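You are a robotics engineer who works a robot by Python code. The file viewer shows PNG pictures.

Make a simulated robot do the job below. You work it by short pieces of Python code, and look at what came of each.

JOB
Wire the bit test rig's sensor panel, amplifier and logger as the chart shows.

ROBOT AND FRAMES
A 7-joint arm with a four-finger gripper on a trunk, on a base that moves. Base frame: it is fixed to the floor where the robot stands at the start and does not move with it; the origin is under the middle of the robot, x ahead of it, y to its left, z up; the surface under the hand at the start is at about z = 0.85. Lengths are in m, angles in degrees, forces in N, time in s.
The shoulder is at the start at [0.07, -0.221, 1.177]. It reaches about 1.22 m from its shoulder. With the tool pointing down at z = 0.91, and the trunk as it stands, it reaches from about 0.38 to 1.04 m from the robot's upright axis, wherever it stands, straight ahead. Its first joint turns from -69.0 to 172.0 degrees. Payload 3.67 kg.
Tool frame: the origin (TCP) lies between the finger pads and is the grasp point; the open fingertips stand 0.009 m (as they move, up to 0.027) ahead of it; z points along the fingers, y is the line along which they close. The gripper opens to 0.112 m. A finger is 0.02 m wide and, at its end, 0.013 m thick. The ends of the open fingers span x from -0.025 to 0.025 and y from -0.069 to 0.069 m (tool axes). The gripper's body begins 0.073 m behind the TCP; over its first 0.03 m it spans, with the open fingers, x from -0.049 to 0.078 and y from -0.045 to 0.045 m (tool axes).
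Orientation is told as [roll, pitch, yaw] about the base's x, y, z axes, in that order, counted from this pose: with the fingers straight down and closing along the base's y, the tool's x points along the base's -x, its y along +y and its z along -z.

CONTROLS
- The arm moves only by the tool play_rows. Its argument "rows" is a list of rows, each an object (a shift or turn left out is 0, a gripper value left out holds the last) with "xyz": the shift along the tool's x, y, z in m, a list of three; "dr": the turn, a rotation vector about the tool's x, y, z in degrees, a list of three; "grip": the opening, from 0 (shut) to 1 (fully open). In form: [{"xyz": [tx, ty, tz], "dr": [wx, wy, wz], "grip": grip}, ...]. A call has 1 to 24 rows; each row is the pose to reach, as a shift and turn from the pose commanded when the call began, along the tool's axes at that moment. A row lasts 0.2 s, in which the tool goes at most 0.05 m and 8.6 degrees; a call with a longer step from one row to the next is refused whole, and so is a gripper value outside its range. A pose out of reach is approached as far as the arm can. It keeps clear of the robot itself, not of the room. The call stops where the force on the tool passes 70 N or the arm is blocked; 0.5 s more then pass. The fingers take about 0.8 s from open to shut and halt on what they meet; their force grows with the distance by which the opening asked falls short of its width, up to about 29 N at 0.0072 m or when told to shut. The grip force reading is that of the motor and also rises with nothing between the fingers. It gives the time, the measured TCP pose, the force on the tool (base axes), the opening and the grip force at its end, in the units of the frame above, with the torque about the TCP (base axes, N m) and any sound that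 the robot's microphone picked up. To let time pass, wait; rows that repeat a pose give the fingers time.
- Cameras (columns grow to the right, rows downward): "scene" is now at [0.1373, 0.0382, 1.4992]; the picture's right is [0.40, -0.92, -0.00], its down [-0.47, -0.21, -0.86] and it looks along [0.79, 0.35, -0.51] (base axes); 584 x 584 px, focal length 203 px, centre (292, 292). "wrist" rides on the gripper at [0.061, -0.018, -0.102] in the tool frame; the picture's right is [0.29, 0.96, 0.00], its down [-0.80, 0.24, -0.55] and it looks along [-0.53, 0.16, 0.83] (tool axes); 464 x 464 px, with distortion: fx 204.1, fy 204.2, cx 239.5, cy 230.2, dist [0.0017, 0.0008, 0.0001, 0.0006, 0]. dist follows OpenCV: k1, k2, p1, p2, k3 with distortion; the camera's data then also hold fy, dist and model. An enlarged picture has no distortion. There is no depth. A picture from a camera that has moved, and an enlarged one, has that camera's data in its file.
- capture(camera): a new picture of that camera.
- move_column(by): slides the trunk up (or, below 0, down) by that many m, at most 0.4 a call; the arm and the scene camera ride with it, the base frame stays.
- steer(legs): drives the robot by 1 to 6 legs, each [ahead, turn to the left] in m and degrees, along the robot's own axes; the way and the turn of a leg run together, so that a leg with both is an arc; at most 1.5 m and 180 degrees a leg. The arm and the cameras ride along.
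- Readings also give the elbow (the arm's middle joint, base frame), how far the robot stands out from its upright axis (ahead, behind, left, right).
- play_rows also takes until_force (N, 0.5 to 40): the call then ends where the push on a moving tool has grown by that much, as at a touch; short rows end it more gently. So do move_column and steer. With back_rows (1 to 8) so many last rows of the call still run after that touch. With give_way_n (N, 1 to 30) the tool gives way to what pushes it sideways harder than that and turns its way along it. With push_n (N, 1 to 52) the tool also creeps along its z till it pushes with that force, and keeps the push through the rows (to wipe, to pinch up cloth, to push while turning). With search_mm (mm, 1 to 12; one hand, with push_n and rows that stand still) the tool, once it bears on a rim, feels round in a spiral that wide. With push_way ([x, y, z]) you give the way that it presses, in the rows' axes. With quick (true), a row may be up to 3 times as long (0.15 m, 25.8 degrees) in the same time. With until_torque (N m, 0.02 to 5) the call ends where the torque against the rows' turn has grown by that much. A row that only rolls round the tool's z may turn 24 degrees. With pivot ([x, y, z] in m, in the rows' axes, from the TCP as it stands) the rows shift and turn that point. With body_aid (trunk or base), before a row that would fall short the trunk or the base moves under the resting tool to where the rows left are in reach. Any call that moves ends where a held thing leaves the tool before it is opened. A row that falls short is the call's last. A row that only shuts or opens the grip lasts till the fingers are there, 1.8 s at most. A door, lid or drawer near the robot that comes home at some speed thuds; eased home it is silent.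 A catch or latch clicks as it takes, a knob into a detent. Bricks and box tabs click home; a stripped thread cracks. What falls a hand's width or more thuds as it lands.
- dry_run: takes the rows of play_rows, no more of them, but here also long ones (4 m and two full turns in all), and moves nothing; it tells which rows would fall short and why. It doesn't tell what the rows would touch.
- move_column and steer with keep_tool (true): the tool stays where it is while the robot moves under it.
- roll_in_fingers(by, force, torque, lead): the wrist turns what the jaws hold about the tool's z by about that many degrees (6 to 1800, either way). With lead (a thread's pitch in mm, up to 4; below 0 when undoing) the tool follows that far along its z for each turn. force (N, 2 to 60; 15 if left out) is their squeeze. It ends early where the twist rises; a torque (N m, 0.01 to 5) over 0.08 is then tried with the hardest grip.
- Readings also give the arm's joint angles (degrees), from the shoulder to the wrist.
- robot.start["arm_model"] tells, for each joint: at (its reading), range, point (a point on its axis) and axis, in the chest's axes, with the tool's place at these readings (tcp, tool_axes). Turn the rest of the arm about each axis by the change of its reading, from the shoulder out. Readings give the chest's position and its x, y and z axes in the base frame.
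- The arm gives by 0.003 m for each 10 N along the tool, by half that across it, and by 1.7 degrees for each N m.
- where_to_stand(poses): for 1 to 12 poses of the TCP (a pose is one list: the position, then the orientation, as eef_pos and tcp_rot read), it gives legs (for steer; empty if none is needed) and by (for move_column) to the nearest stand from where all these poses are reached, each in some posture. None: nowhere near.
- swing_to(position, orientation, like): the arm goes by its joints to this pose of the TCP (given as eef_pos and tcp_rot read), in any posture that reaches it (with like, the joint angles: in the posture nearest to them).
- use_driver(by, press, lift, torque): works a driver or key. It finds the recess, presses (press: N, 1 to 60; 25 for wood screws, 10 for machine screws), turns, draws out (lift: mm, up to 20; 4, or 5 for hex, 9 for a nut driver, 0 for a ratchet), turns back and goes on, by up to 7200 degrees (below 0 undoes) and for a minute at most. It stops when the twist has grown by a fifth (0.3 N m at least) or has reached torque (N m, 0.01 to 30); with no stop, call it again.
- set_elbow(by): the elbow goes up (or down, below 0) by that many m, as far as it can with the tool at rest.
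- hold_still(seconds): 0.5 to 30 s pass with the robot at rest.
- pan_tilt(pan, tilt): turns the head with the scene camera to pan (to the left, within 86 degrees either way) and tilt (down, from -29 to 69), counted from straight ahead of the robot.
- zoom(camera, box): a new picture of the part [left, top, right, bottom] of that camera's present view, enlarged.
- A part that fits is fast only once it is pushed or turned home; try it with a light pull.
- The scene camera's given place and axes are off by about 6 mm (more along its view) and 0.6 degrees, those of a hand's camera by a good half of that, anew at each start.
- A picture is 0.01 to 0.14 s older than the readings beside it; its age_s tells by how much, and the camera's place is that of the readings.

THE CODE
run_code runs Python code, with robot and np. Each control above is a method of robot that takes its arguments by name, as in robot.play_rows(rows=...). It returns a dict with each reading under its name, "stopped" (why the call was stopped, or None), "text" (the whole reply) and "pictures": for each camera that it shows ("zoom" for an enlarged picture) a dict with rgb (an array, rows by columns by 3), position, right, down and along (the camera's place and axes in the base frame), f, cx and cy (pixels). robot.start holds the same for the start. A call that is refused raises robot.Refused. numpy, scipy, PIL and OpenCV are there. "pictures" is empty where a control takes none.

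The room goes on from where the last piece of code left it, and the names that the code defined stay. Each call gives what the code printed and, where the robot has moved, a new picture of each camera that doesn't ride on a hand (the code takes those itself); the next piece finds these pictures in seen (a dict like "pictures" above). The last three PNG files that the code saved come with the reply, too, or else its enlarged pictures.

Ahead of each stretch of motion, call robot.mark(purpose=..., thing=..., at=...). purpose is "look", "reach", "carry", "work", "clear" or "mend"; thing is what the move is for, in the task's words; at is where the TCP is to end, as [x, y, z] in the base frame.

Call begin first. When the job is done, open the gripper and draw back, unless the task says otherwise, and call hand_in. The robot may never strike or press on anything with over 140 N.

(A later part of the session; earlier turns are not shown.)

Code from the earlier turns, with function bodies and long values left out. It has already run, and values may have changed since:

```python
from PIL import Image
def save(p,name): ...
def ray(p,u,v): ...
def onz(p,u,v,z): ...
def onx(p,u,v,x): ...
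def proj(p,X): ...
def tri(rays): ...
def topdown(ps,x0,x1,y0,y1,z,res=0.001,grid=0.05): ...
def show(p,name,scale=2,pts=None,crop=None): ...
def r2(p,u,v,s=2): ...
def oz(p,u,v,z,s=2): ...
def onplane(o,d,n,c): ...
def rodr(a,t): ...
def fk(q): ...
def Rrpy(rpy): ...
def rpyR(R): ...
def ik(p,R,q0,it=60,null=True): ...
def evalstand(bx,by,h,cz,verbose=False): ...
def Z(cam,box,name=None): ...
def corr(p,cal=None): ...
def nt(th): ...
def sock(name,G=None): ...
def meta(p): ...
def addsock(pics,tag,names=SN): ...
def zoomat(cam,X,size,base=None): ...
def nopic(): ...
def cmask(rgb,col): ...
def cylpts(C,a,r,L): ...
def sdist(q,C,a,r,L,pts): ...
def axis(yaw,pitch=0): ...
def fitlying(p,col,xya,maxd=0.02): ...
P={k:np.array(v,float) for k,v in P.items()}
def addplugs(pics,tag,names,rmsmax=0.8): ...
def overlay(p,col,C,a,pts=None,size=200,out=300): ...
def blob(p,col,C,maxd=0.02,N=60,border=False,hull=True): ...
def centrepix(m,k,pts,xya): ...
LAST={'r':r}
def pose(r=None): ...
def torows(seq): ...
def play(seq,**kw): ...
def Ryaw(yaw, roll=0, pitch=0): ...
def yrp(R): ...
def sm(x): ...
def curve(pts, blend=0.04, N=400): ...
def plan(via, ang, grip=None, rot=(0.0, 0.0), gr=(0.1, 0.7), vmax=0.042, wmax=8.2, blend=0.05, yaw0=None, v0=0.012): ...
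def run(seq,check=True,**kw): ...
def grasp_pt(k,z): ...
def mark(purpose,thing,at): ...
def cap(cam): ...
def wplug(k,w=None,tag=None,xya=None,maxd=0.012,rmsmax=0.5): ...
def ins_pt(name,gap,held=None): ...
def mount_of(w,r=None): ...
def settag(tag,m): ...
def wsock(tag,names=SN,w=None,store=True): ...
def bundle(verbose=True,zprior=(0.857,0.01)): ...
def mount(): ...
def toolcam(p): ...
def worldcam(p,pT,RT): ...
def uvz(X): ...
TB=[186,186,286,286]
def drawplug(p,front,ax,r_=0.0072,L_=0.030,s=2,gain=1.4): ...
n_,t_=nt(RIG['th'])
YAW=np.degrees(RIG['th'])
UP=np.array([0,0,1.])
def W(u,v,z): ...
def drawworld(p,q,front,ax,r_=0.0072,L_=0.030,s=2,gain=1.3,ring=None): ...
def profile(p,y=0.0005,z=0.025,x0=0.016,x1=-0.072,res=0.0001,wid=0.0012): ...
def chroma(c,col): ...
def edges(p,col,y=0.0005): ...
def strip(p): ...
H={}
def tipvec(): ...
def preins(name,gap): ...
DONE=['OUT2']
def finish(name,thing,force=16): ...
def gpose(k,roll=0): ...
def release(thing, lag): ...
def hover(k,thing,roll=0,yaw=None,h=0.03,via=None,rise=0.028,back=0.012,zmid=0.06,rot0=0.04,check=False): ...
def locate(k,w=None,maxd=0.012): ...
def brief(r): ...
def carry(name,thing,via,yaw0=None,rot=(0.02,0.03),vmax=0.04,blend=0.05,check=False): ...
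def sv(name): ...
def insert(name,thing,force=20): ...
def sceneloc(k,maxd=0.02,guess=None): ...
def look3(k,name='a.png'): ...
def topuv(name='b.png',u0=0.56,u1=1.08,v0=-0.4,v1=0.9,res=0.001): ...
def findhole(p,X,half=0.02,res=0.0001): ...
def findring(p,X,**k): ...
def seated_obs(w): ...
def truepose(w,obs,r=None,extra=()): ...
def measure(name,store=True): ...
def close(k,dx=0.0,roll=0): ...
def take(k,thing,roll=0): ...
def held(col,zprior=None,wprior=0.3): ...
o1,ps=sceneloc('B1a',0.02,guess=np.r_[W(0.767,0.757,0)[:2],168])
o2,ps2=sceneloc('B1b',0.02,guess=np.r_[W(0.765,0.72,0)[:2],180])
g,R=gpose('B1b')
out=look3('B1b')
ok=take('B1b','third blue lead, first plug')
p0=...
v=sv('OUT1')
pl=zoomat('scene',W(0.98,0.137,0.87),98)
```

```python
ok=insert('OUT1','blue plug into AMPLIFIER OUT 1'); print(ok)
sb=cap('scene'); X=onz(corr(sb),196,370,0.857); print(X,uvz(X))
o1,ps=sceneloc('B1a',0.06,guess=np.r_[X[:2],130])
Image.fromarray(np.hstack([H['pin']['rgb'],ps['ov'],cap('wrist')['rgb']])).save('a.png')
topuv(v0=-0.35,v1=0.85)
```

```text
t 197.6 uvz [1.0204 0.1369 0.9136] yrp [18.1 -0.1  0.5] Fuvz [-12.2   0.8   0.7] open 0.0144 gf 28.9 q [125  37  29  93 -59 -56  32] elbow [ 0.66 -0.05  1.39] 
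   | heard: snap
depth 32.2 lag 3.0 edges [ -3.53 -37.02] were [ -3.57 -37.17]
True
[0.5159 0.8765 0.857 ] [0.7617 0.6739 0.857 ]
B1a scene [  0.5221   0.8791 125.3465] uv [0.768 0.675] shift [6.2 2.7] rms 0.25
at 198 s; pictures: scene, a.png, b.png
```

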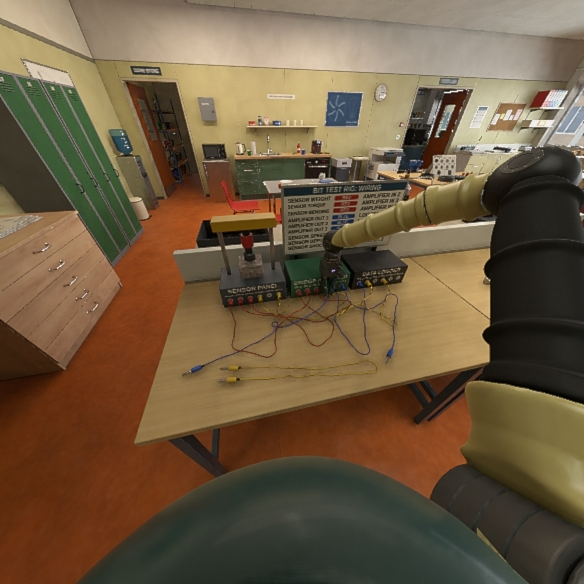

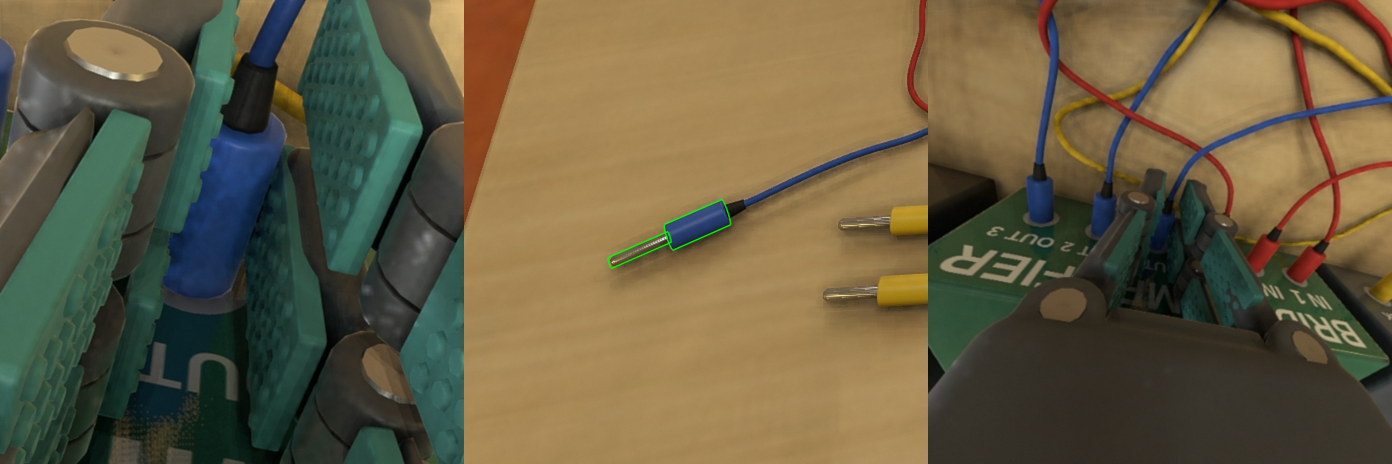

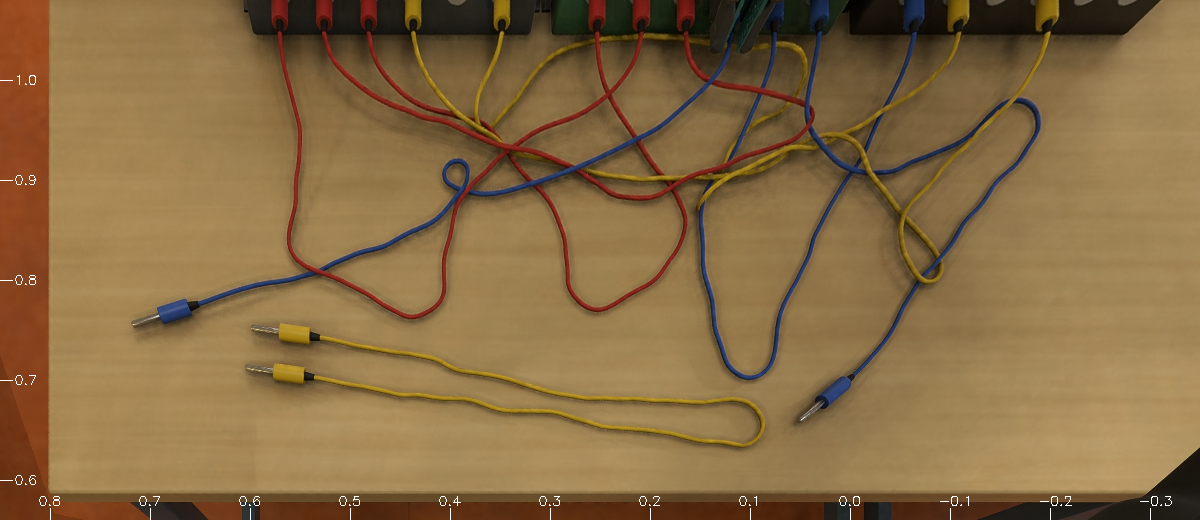

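```python
P['B1a']=o1
OPEN=0.025; release('blue plug in AMPLIFIER OUT 1',min(H['lag'],0.005))
p0,Rt=pose(); g,R=gpose('B1a')
r=hover('B1a','third blue lead, second plug',via=[p0+UP*0.045-n_*0.02,g+UP*0.07+n_*0.02-t_*0.04],check=True)
out=look3('B1a')
```

```text
t 198.5 uvz [1.0209 0.1384 0.9126] yrp [18.1  0.1 -0.2] Fuvz [ 0.1 -0.3 -0.5] open 0.0245 gf 0.2 q [125  37  29  93 -59 -55  32] elbow [ 0.66 -0.05  1.4 ] 
18 rows
dry: every row is in reach
t 202.6 uvz [0.7743 0.6591 0.9083] yrp [125.    0.3   0.4] Fuvz [ 0.1  0.1 -0.5] open 0.0245 gf 0.2 q [117   2  58 109 -70 -55 -14] elbow [0.76 0.26 1.4 ] 
B1a [  0.5221   0.8793 125.683 ] shift mm [0.  0.2] dyaw 0.3 median res 0.05
at 203 s; pictures: scene, a.png
```

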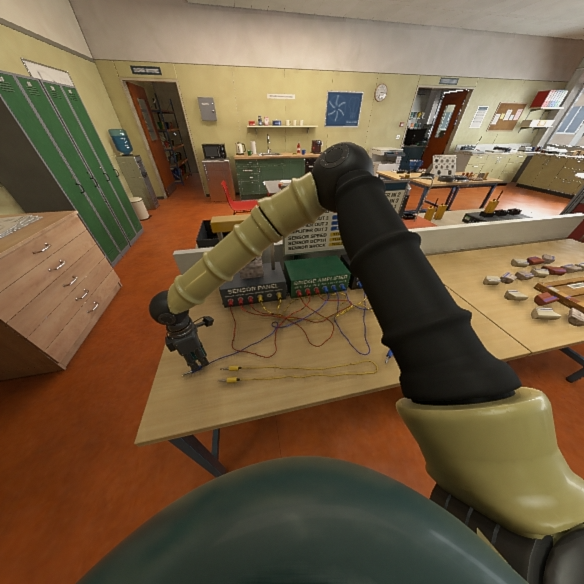

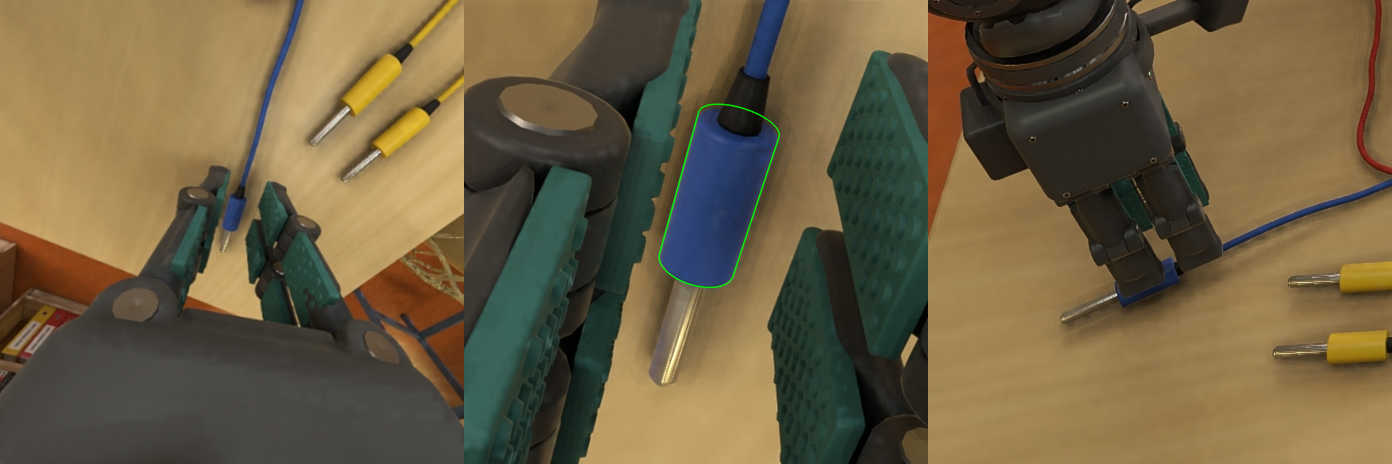

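```python
P['B1a']=out
ok=take('B1a','third blue lead, second plug'); print(ok)
if ok:
    p0,Rt=pose(); mark('carry','blue lead to LOGGER CH 5',preins('CH5',-0.03))
    seq=plan([p0+UP*0.045-n_*0.01,W(0.715,0.5,0.925),W(0.715,0.27,0.93),W(0.82,0.03,0.955)],[YAW],rot=(0.025,0.2),vmax=0.036,blend=0.08); print(len(seq))
    d=robot.dry_run(rows=torows(seq[:24])); print(d['text'])
    if 'every row is in reach' in d['text']:
        r=run(seq,check=False); held('B')
        topuv('a.png',v0=-0.35,v1=0.85)
```

```text
t 203.7 uvz [0.7738 0.6594 0.8792] yrp [126.    0.    0.1] Fuvz [ 0.1 -1.1 -0.2] open 0.0245 gf 0.1 q [115   1  56 108 -72 -53 -14] elbow [0.77 0.27 1.38] 
before closing [ -3.2  -37.13]
t 204.2 uvz [0.7739 0.6593 0.8791] yrp [126.   0.   0.] Fuvz [-0.3 -0.1 -0.2] open 0.0145 gf 28.9 q [115   1  56 108 -72 -53 -14] elbow [0.77 0.27 1.38] 
held: edges [ -3.39 -37.4 ] z picture 23.9 prior 24.2 -> z 24.0 front -31.0
True
23
every row is in reach
t 209.4 uvz [0.8186 0.0321 0.9545] yrp [18.   0.4  0. ] Fuvz [0.4 0.3 0.1] open 0.0145 gf 28.5 q [153  53   7 119 -69 -55  35] elbow [ 0.47 -0.17  1.44] 
held: edges [ -3.41 -37.37] z picture 24.0 prior 24.2 -> z 24.1 front -31.1
at 209 s; pictures: scene, a.png
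```

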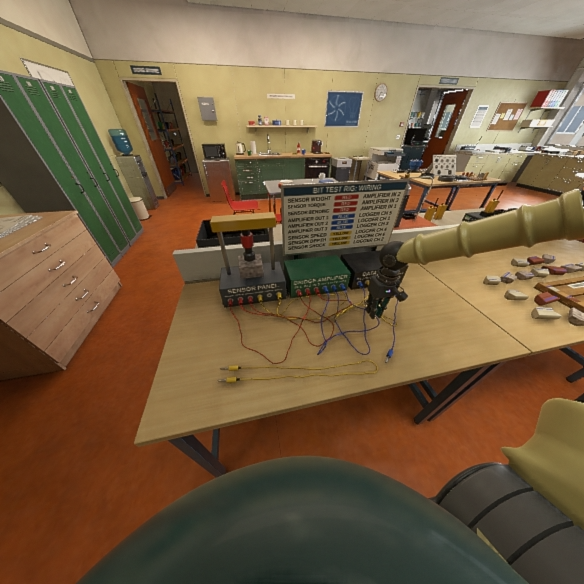

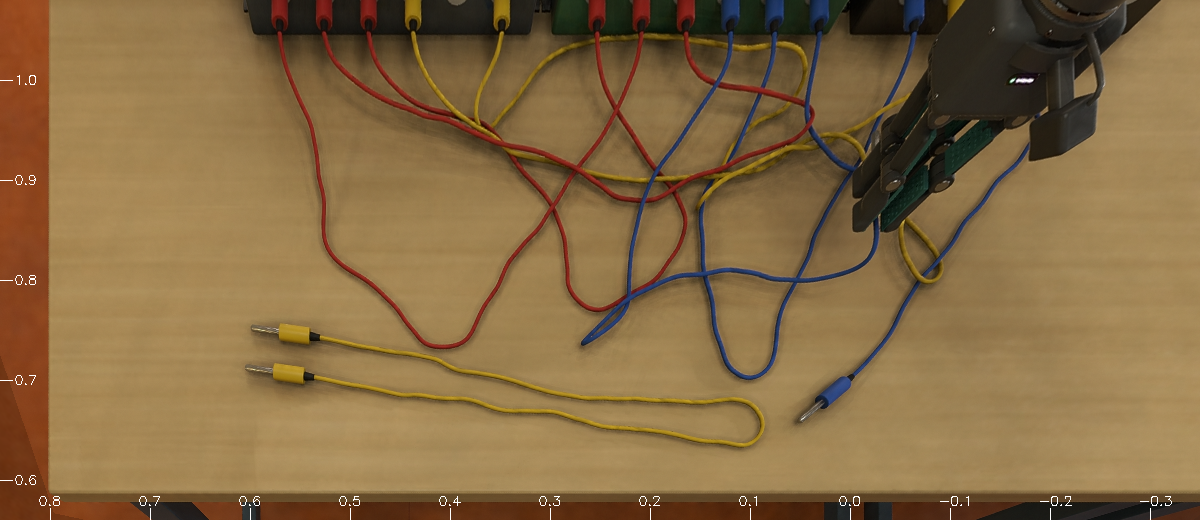

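```python
v=sv('CH5')
e=carry('CH5','blue lead to LOGGER CH 5',[W(0.935,v+0.015,0.953),W(0.957,v,0.917)],rot=(0.0,0.05),vmax=0.033,blend=0.04)
```

```text
12 rows
t 212.2 uvz [ 0.9789 -0.2084  0.9097] yrp [17.9  0.   0.1] Fuvz [-0.2 -0.5  0. ] open 0.0145 gf 28.7 q [131  56  16  78 -57 -61   0] elbow [ 0.55 -0.18  1.35] 
held: edges [ -3.45 -37.47] z picture 23.9 prior 24.2 -> z 23.9 front -31.1
CH5 ring r11.1 dv-0.4 dz-0.6
CH1 plug dv0.1 dz-0.9
true-reading uvz [-2.1  0.4  0.5] yaw,roll,pitch [17.98 -0.06  0.08] tip to hole u,v,z [11.6  3.1  2.3] target seen True
at 212 s; pictures: scene, a.png
```

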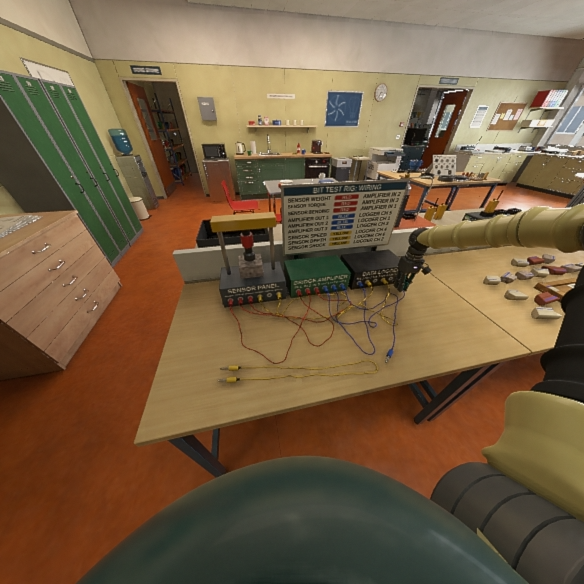

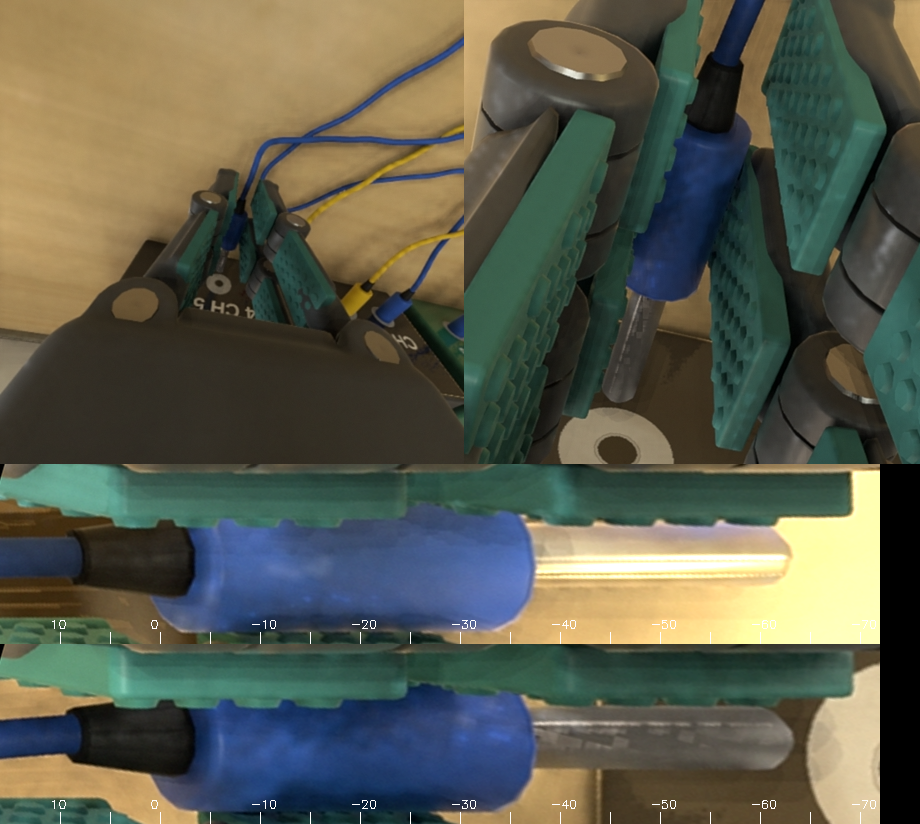

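```python
ok=insert('CH5','blue plug into LOGGER CH 5'); print(ok)
o1,ps=sceneloc('B3b',0.03)
Image.fromarray(np.hstack([H['pin']['rgb'],ps['ov'],cap('wrist')['rgb']])).save('a.png')
pl=zoomat('scene',W(0.88,-0.06,0.855),98); show(pl,'b.png',1.6)
```

```text
t 215.0 uvz [ 1.0213 -0.2044  0.9117] yrp [18.1  0.2  0.6] Fuvz [-16.    3.9   2.5] open 0.0145 gf 28.9 q [124  52  21  70 -53 -63  -3] elbow [ 0.59 -0.16  1.33] 
   | heard: snap
depth 30.9 lag 4.3 edges [ -3.41 -37.27] were [ -3.45 -37.47]
True
B3b scene [  0.6497   0.2288 147.6312] uv [0.689 0.017] shift [0.9 0. ] rms 0.62
at 215 s; pictures: scene, a.png, b.png
```

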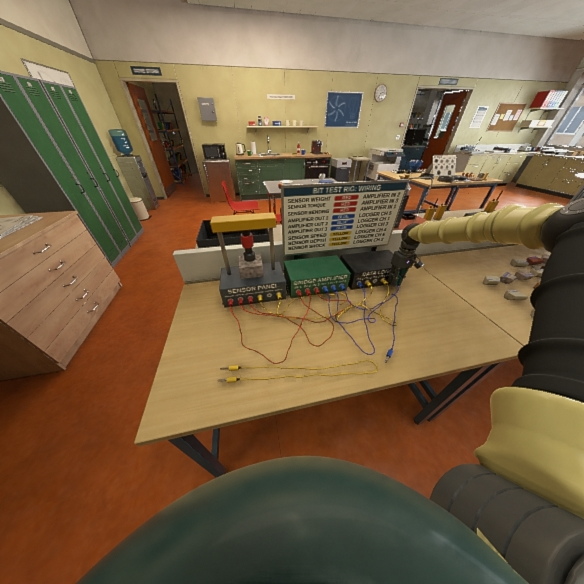

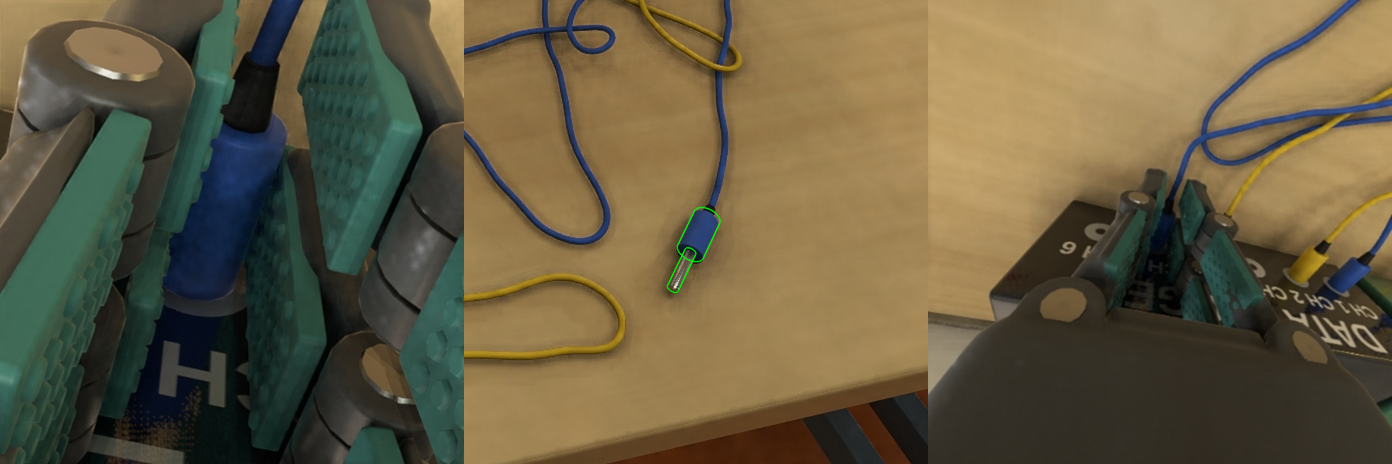

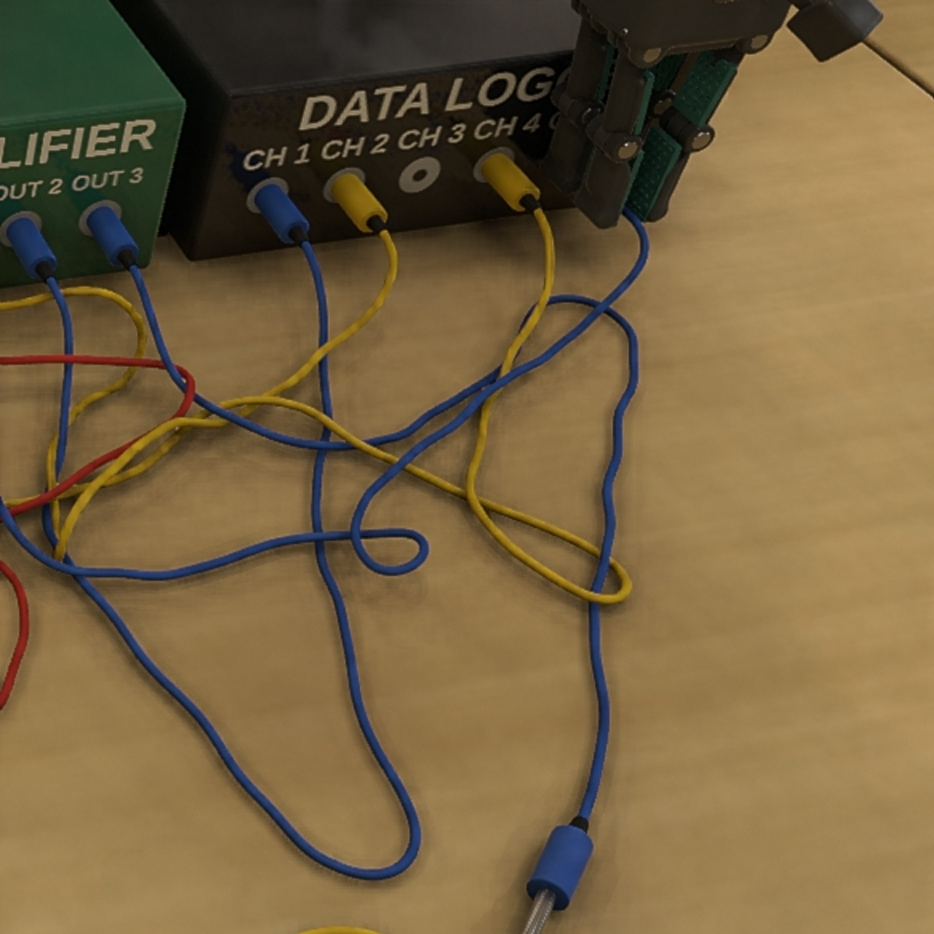

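```python
P['B3b']=o1
OPEN=0.026; release('blue plug in LOGGER CH 5',min(H['lag'],0.005))
p0,Rt=pose(); g,R=gpose('B3b')
via=[p0+UP*0.045-n_*0.02,g+UP*0.07+n_*0.04-t_*0.025]
seq=plan(via+[g+UP*0.03],[P['B3b'][2],0],rot=(0.04,0.008),blend=0.03)
d=robot.dry_run(rows=torows(seq+[(g,R,None)])); print(len(seq),d['text'])
if 'every row is in reach' in d['text']:
    r=hover('B3b','second blue lead, second plug',via=via)
    out=look3('B3b')
```

```text
t 215.8 uvz [ 1.0221 -0.2062  0.9109] yrp [18.3  0.1  0.1] Fuvz [-0.1 -0.6  0. ] open 0.0256 gf 0.1 q [124  52  21  71 -53 -62  -3] elbow [ 0.59 -0.15  1.34] 
19 every row is in reach
19 rows
t 220.2 uvz [0.6995 0.0064 0.9095] yrp [147.2  -0.1   0.5] Fuvz [-1.1 -0.5 -0.4] open 0.0256 gf 0.0 q [151  95  26 132 -96 -91 -88] elbow [ 0.31 -0.28  1.13] 
B3b [  0.6496   0.2284 148.3814] shift mm [-0.1 -0.4] dyaw 0.8 median res 0.08
at 220 s; pictures: scene, a.png
```

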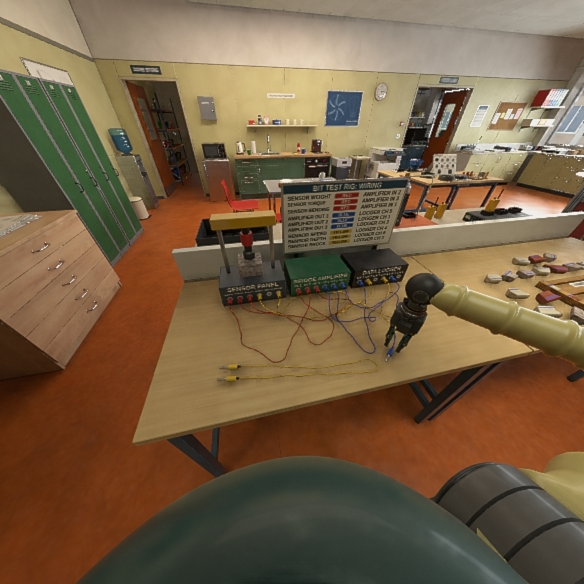

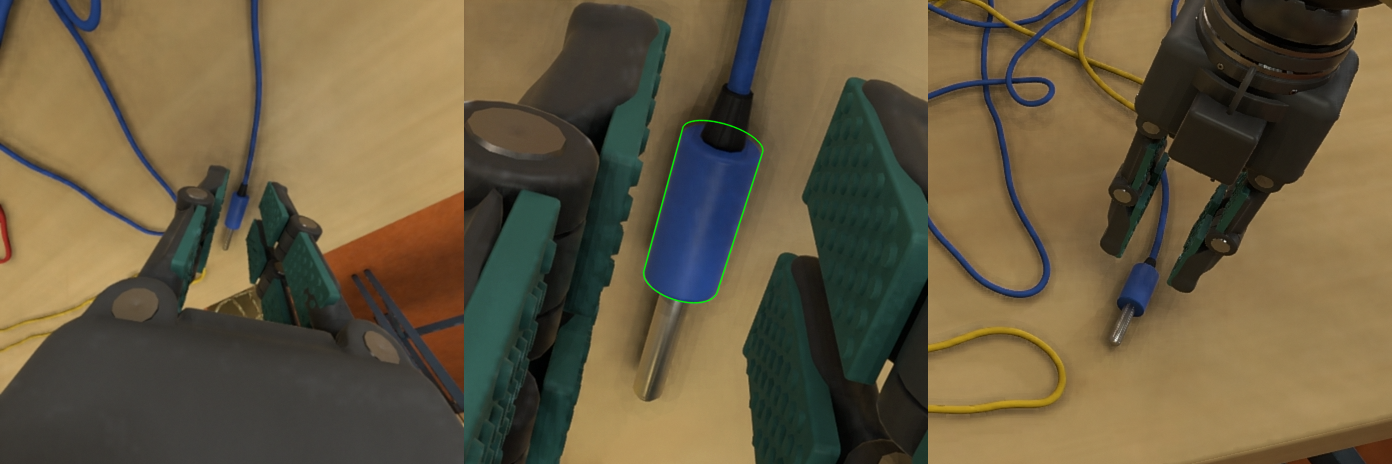

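```python
r=LAST['r']; print(r['robot x, y, heading'],r['chest position'],r['trunk travel left (down, up)'],r['chest axes'])
P['B3b']=out
ok=take('B3b','second blue lead, second plug'); print(ok)
if ok:
    p0,Rt=pose(); v=sv('CH3')
    e=carry('CH3','blue lead to LOGGER CH 3',[p0+UP*0.065+n_*0.01,W(0.948,v+0.003,0.953),W(0.963,v,0.917)],rot=(0.025,0.045),vmax=0.035,blend=0.035,check=True)
    pl=zoomat('scene',W(0.93,-0.08,0.855),98); show(pl,'b.png',1.5)
    r=LAST['r']; print(r['robot x, y, heading'],r['chest position'])
```

```text
[0.0602, 0.5028, 19.0] [0.062, 0.5047, 1.1709] [-0.626, 0.214] [[0.9448, 0.3278, -0.0002], [-0.3278, 0.9448, 0.0009], [0.0005, -0.0008, 1.0]]
t 221.3 uvz [0.6987 0.0048 0.8783] yrp [148.2   0.2  -0.2] Fuvz [0.1 0.1 0.2] open 0.0256 gf 0.0 q [149  95  24 132 -98 -88 -90] elbow [ 0.32 -0.28  1.13] 
before closing [ -3.82 -37.96]
t 221.8 uvz [0.6966 0.0038 0.8791] yrp [148.2   0.2  -0.2] Fuvz [ 0.1  0.4 -0.7] open 0.0148 gf 28.6 q [149  95  24 132 -98 -88 -90] elbow [ 0.31 -0.28  1.12] 
held: edges [ -4.57 -38.76] z picture 23.3 prior 23.7 -> z 23.4 front -32.0
True
20 rows
dry: every row is in reach
t 226.4 uvz [ 0.9803 -0.1181  0.9097] yrp [18.7  0.3 -0.1] Fuvz [-0.5 -1.   0.9] open 0.0148 gf 29.2 q [127  60  31  86 -69 -66  14] elbow [ 0.54 -0.19  1.31] 
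held: edges [ -4.5  -38.68] z picture 23.3 prior 23.7 -> z 23.4 front -31.9
CH3 hole r3.7 dv0.0 dz1.5 | CH6 ring r11.1 dv0.3 dz1.9
OUT2 plug dv-0.6 dz1.8 | OUT3 plug dv-0.5 dz2.0 | CH5 plug dv0.2 dz2.3
true-reading uvz [-1.6  0.3  1.6] yaw,roll,pitch [18.53  0.28 -0.12] tip to hole u,v,z [ 8.7 -3.7  0.4] target seen True
[0.0601, 0.5028, 19.0] [0.0618, 0.5048, 1.1705]
at 226 s; pictures: scene, a.png, b.png
```

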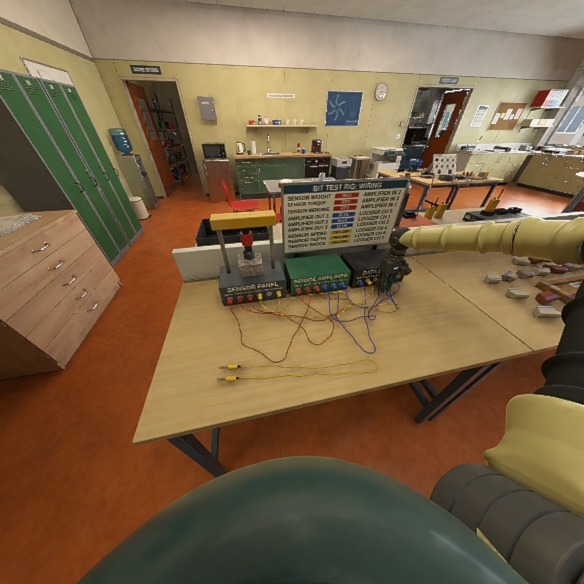

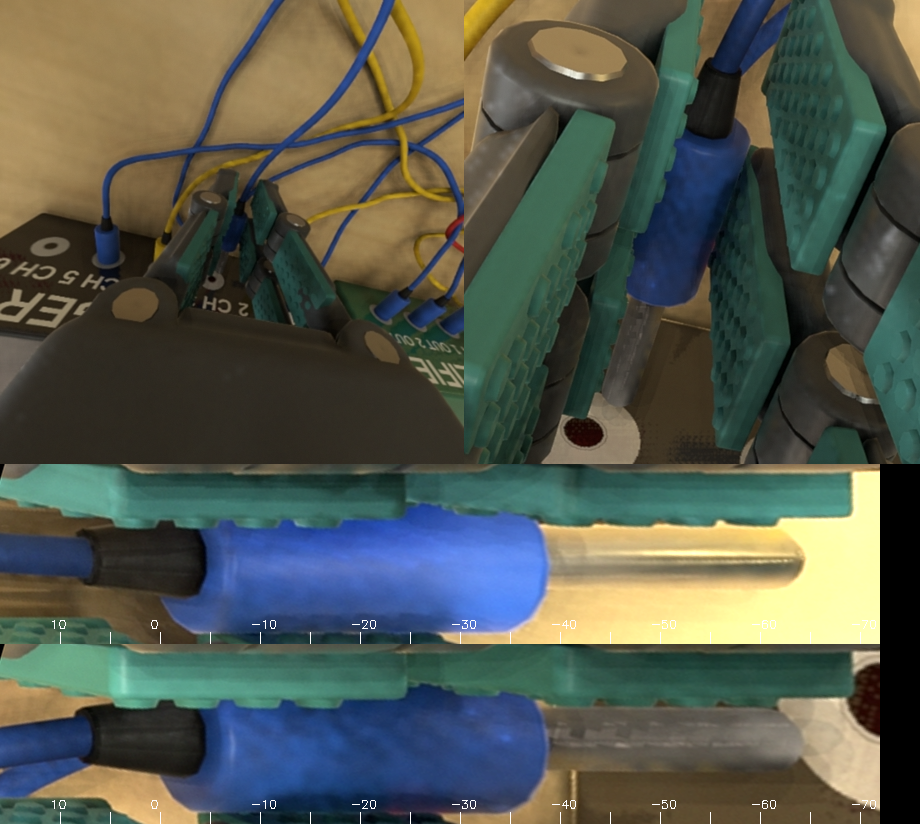

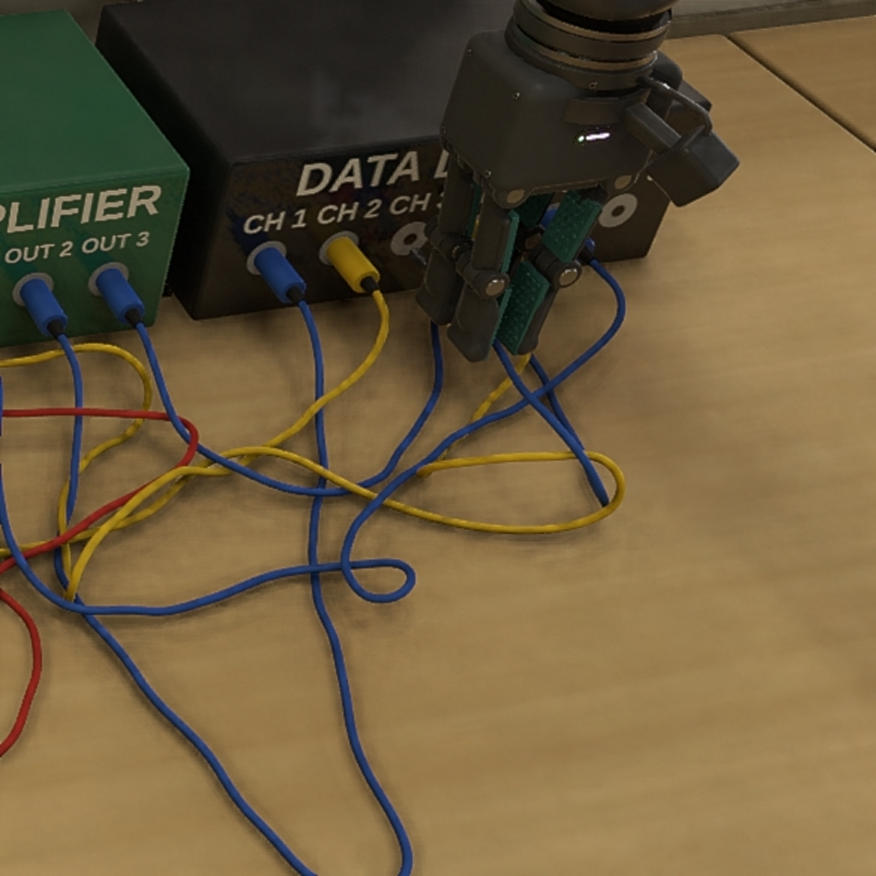

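```python
def insert(name,thing,force=20):
    p0,Rt=pose(); pT,RT=H['pT'],H['RT']
    Rq=Ryaw(YAW)@RT.T@Rt
    base=p0+(sock(name)-Ryaw(YAW)@tipvec()-pT)
    gap=(base-p0)@n_
    mark('work',thing,base+n_*0.030)
    ds=[d for d in (-0.016,-0.011,-0.0065,-0.0025) if d>-gap+0.001]+[0.001,0.0045,0.009,0.0135,0.018,0.0225,0.0265,0.030,0.033,0.036]
    r=play([(base+n_*d,Rq,None) for d in ds],until_force=force)
    depth=(pose()[0]-base)@n_; H['lag']=0.0 if r['stopped'] else max(0.0,0.036-depth-0.0008)
    p=Z('wrist',TB); H['pin']=p; e=np.array(edges(p,H['col']))*1000
    print('depth %.1f lag %.1f'%(depth*1000,H['lag']*1000),'edges',np.round(e,2),'were',np.round(H['e'],2))
    ok='snap' in r['text'] and depth>0.0275
    if ok: DONE.append(name)
    return ok
ok=insert('CH3','blue plug into LOGGER CH 3'); print(ok)
o1,ps=sceneloc('Y1a',0.02); o2,ps2=sceneloc('Y1b',0.02)
Image.fromarray(np.hstack([H['pin']['rgb'],ps['ov'],cap('wrist')['rgb']])).save('a.png')
topuv(v0=-0.35,v1=0.85)
```

```text
t 229.2 uvz [ 1.02   -0.1211  0.9115] yrp [18.   0.1  0.6] Fuvz [-17.6   3.2   2.6] open 0.0148 gf 28.5 q [122  55  34  79 -65 -67  11] elbow [ 0.58 -0.17  1.31] 
   | heard: snap
depth 30.8 lag 4.4 edges [ -4.46 -38.52] were [ -4.5  -38.68]
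True
Y1a scene [  0.5371   0.7581 100.1187] uv [0.745 0.555] shift [0.4 0. ] rms 0.39
Y1b scene [  0.498    0.7513 100.4187] uv [0.706 0.56 ] shift [ 0.4 -0.1] rms 0.44
at 229 s; pictures: scene, a.png, b.png
```

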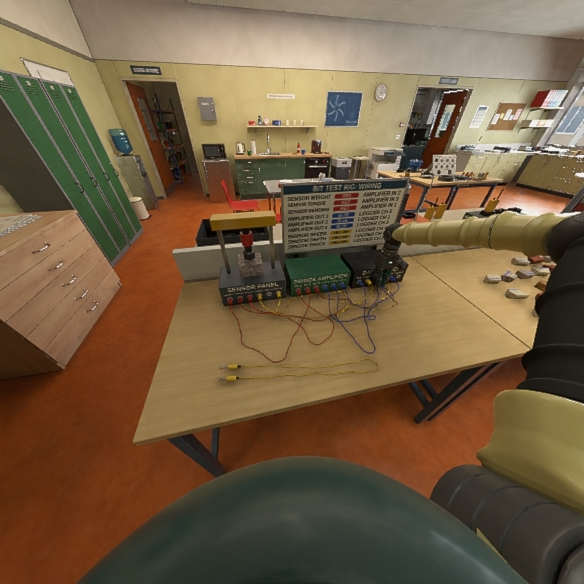

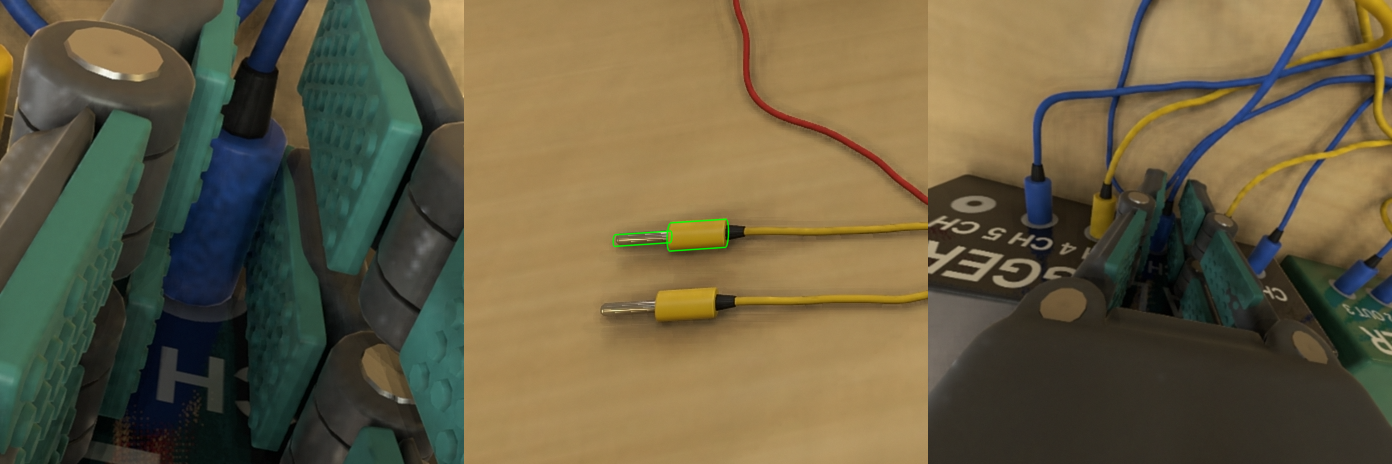

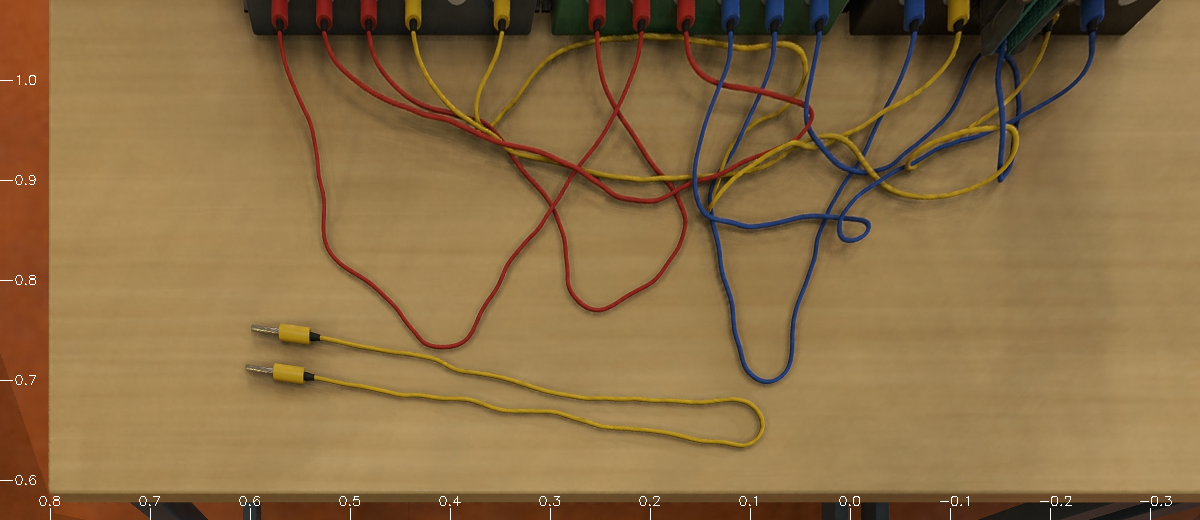

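```python
P['Y1a']=o1; P['Y1b']=o2
OPEN=0.026; release('blue plug in LOGGER CH 3',min(H['lag'],0.005))
p0,Rt=pose(); g,R=gpose('Y1a')
via=[p0+UP*0.065-n_*0.015,g+UP*0.08+n_*0.02-t_*0.05]
seq=plan(via+[g+UP*0.03],[P['Y1a'][2],0],rot=(0.04,0.008),blend=0.03)
d=robot.dry_run(rows=torows(seq[:23]+[(g,R,None)])); print(len(seq),d['text'])
if 'every row is in reach' in d['text']:
    r=hover('Y1a','third yellow lead, first plug',via=via)
    out=look3('Y1a')
```

```text
t 230.0 uvz [ 1.0199 -0.1208  0.9116] yrp [18.1 -0.   0.1] Fuvz [0.4 0.4 0.1] open 0.0254 gf 0.0 q [122  56  33  79 -65 -67  11] elbow [ 0.58 -0.17  1.31] 
22 every row is in reach
22 rows
t 234.8 uvz [0.7464 0.5399 0.9068] yrp [99.5  0.1  0.4] Fuvz [ 0.  -0.6  0.3] open 0.0254 gf 0.0 q [120  14  55 122 -76 -54  13] elbow [0.75 0.15 1.4 ] 
Y1a [ 0.5378  0.7562 99.7715] shift mm [ 0.7 -1.8] dyaw -0.3 median res 0.33
at 235 s; pictures: scene, a.png
```

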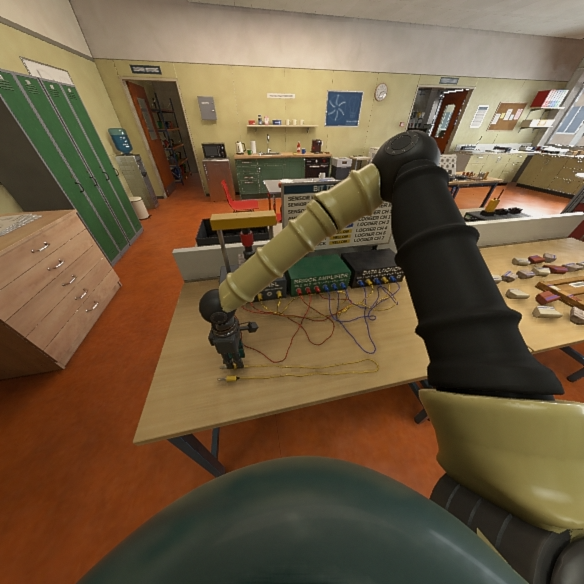

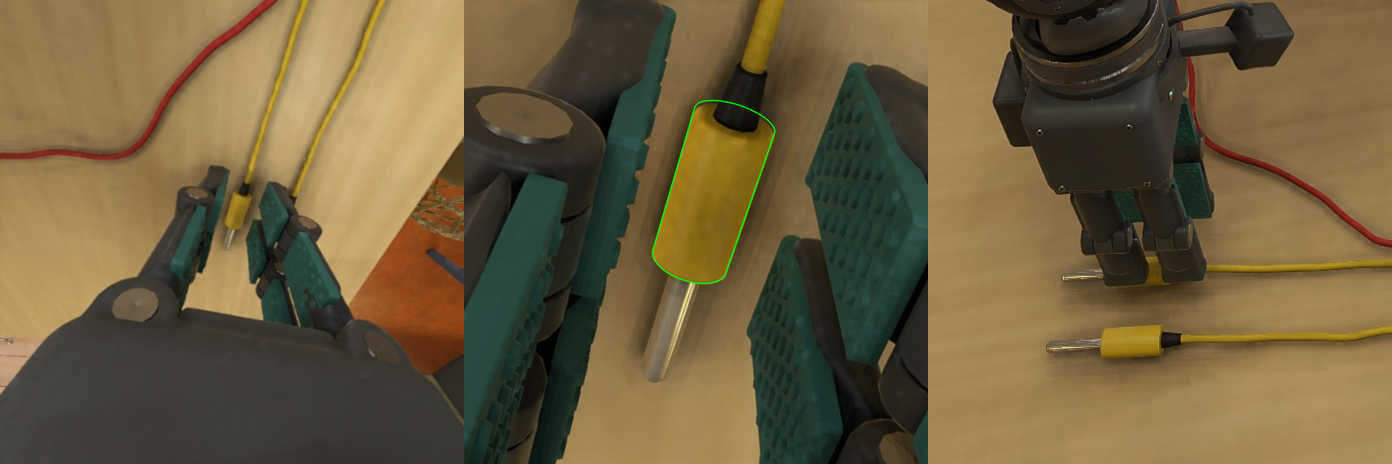

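```python
P['Y1a']=out
ok=take('Y1a','third yellow lead, first plug'); print(ok)
if ok:
    p0,Rt=pose(); v=sv('DEPTH')
    e=carry('DEPTH','yellow lead to SENSOR DEPTH',[p0+UP*0.065+n_*0.01,W(0.952,v+0.008,0.955),W(0.965,v,0.918)],rot=(0.025,0.045),vmax=0.035,blend=0.035,check=True)
    pl=zoomat('scene',W(0.95,0.4,0.86),98); show(pl,'b.png',1.3)
```

```text
t 235.9 uvz [0.7429 0.5379 0.8787] yrp [100.1   0.   -0.3] Fuvz [-0.5 -0.3  0.7] open 0.0254 gf 0.0 q [118  14  53 122 -79 -52  15] elbow [0.75 0.15 1.39] 
before closing [ -4.25 -38.01]
t 236.4 uvz [0.7433 0.5383 0.8785] yrp [100.1   0.   -0.3] Fuvz [-0.4  0.7  0.5] open 0.0148 gf 28.4 q [118  14  53 122 -79 -52  15] elbow [0.75 0.15 1.39] 
held: edges [ -3.81 -37.6 ] z picture 24.6 prior 23.6 -> z 24.3 front -31.5
True
14 rows
dry: every row is in reach
t 239.7 uvz [0.98   0.3929 0.9121] yrp [18.2 -0.  -0.1] Fuvz [0.7 0.6 0.7] open 0.0148 gf 29.0 q [120  22  42  99 -62 -55  56] elbow [0.73 0.07 1.39] 
held: edges [ -3.78 -37.63] z picture 24.4 prior 23.6 -> z 24.1 front -31.4
DEPTH hole r3.8 dv-0.3 dz-1.6
IN1 plug dv-2.0 dz-1.1 | WEIGHT plug dv1.0 dz-1.0
true-reading uvz [-1.5  1.4  0.9] yaw,roll,pitch [18.1  -0.01 -0.1 ] tip to hole u,v,z [ 9.6  0.8 -0.4] target seen True
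at 240 s; pictures: scene, a.png, b.png
```

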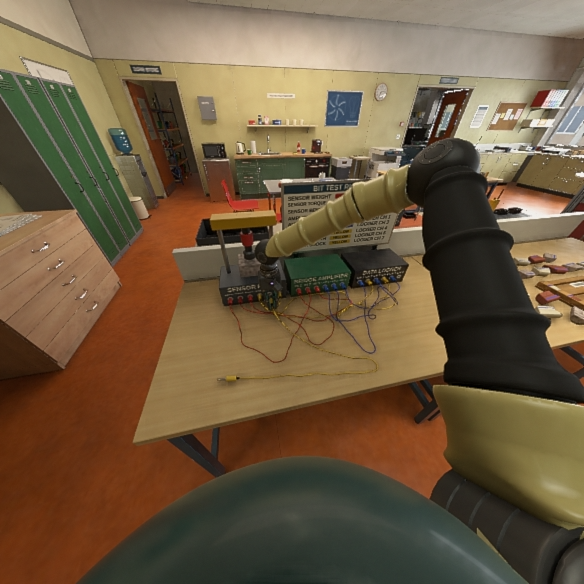

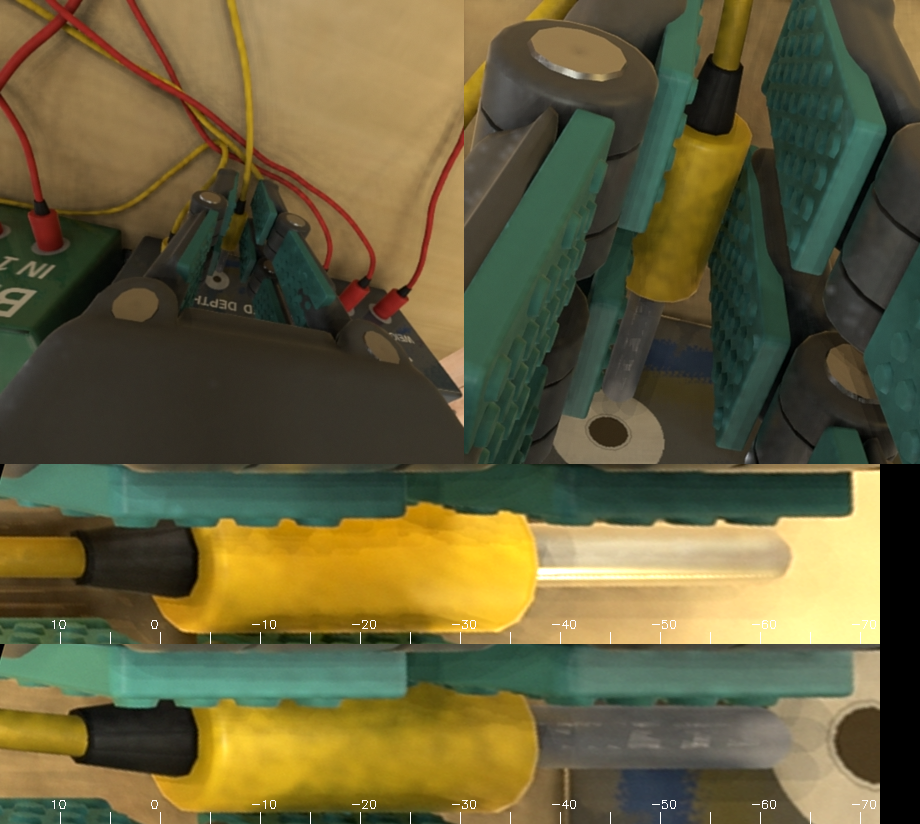

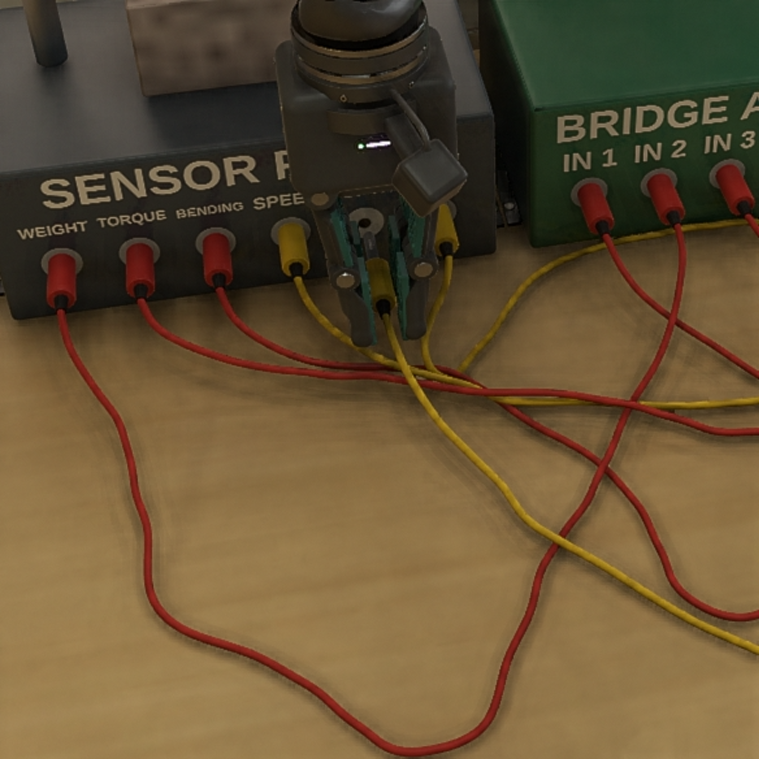

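```python
ok=insert('DEPTH','yellow plug into SENSOR DEPTH'); print(ok)
o2,ps=sceneloc('Y1b',0.03)
Image.fromarray(np.hstack([H['pin']['rgb'],ps['ov'],cap('wrist')['rgb']])).save('a.png')
```

```text
t 242.3 uvz [1.0199 0.3954 0.912 ] yrp [18.1  0.   0.6] Fuvz [-17.3   0.4   1.2] open 0.0148 gf 29.1 q [118  21  44  92 -60 -58  52] elbow [0.74 0.09 1.38] 
   | heard: snap
depth 30.3 lag 4.9 edges [ -3.77 -37.51] were [ -3.78 -37.63]
True
Y1b scene [ 0.4979  0.7512 99.8229] uv [0.706 0.56 ] shift [-0.  -0.1] rms 0.38
at 242 s; pictures: scene, a.png
```

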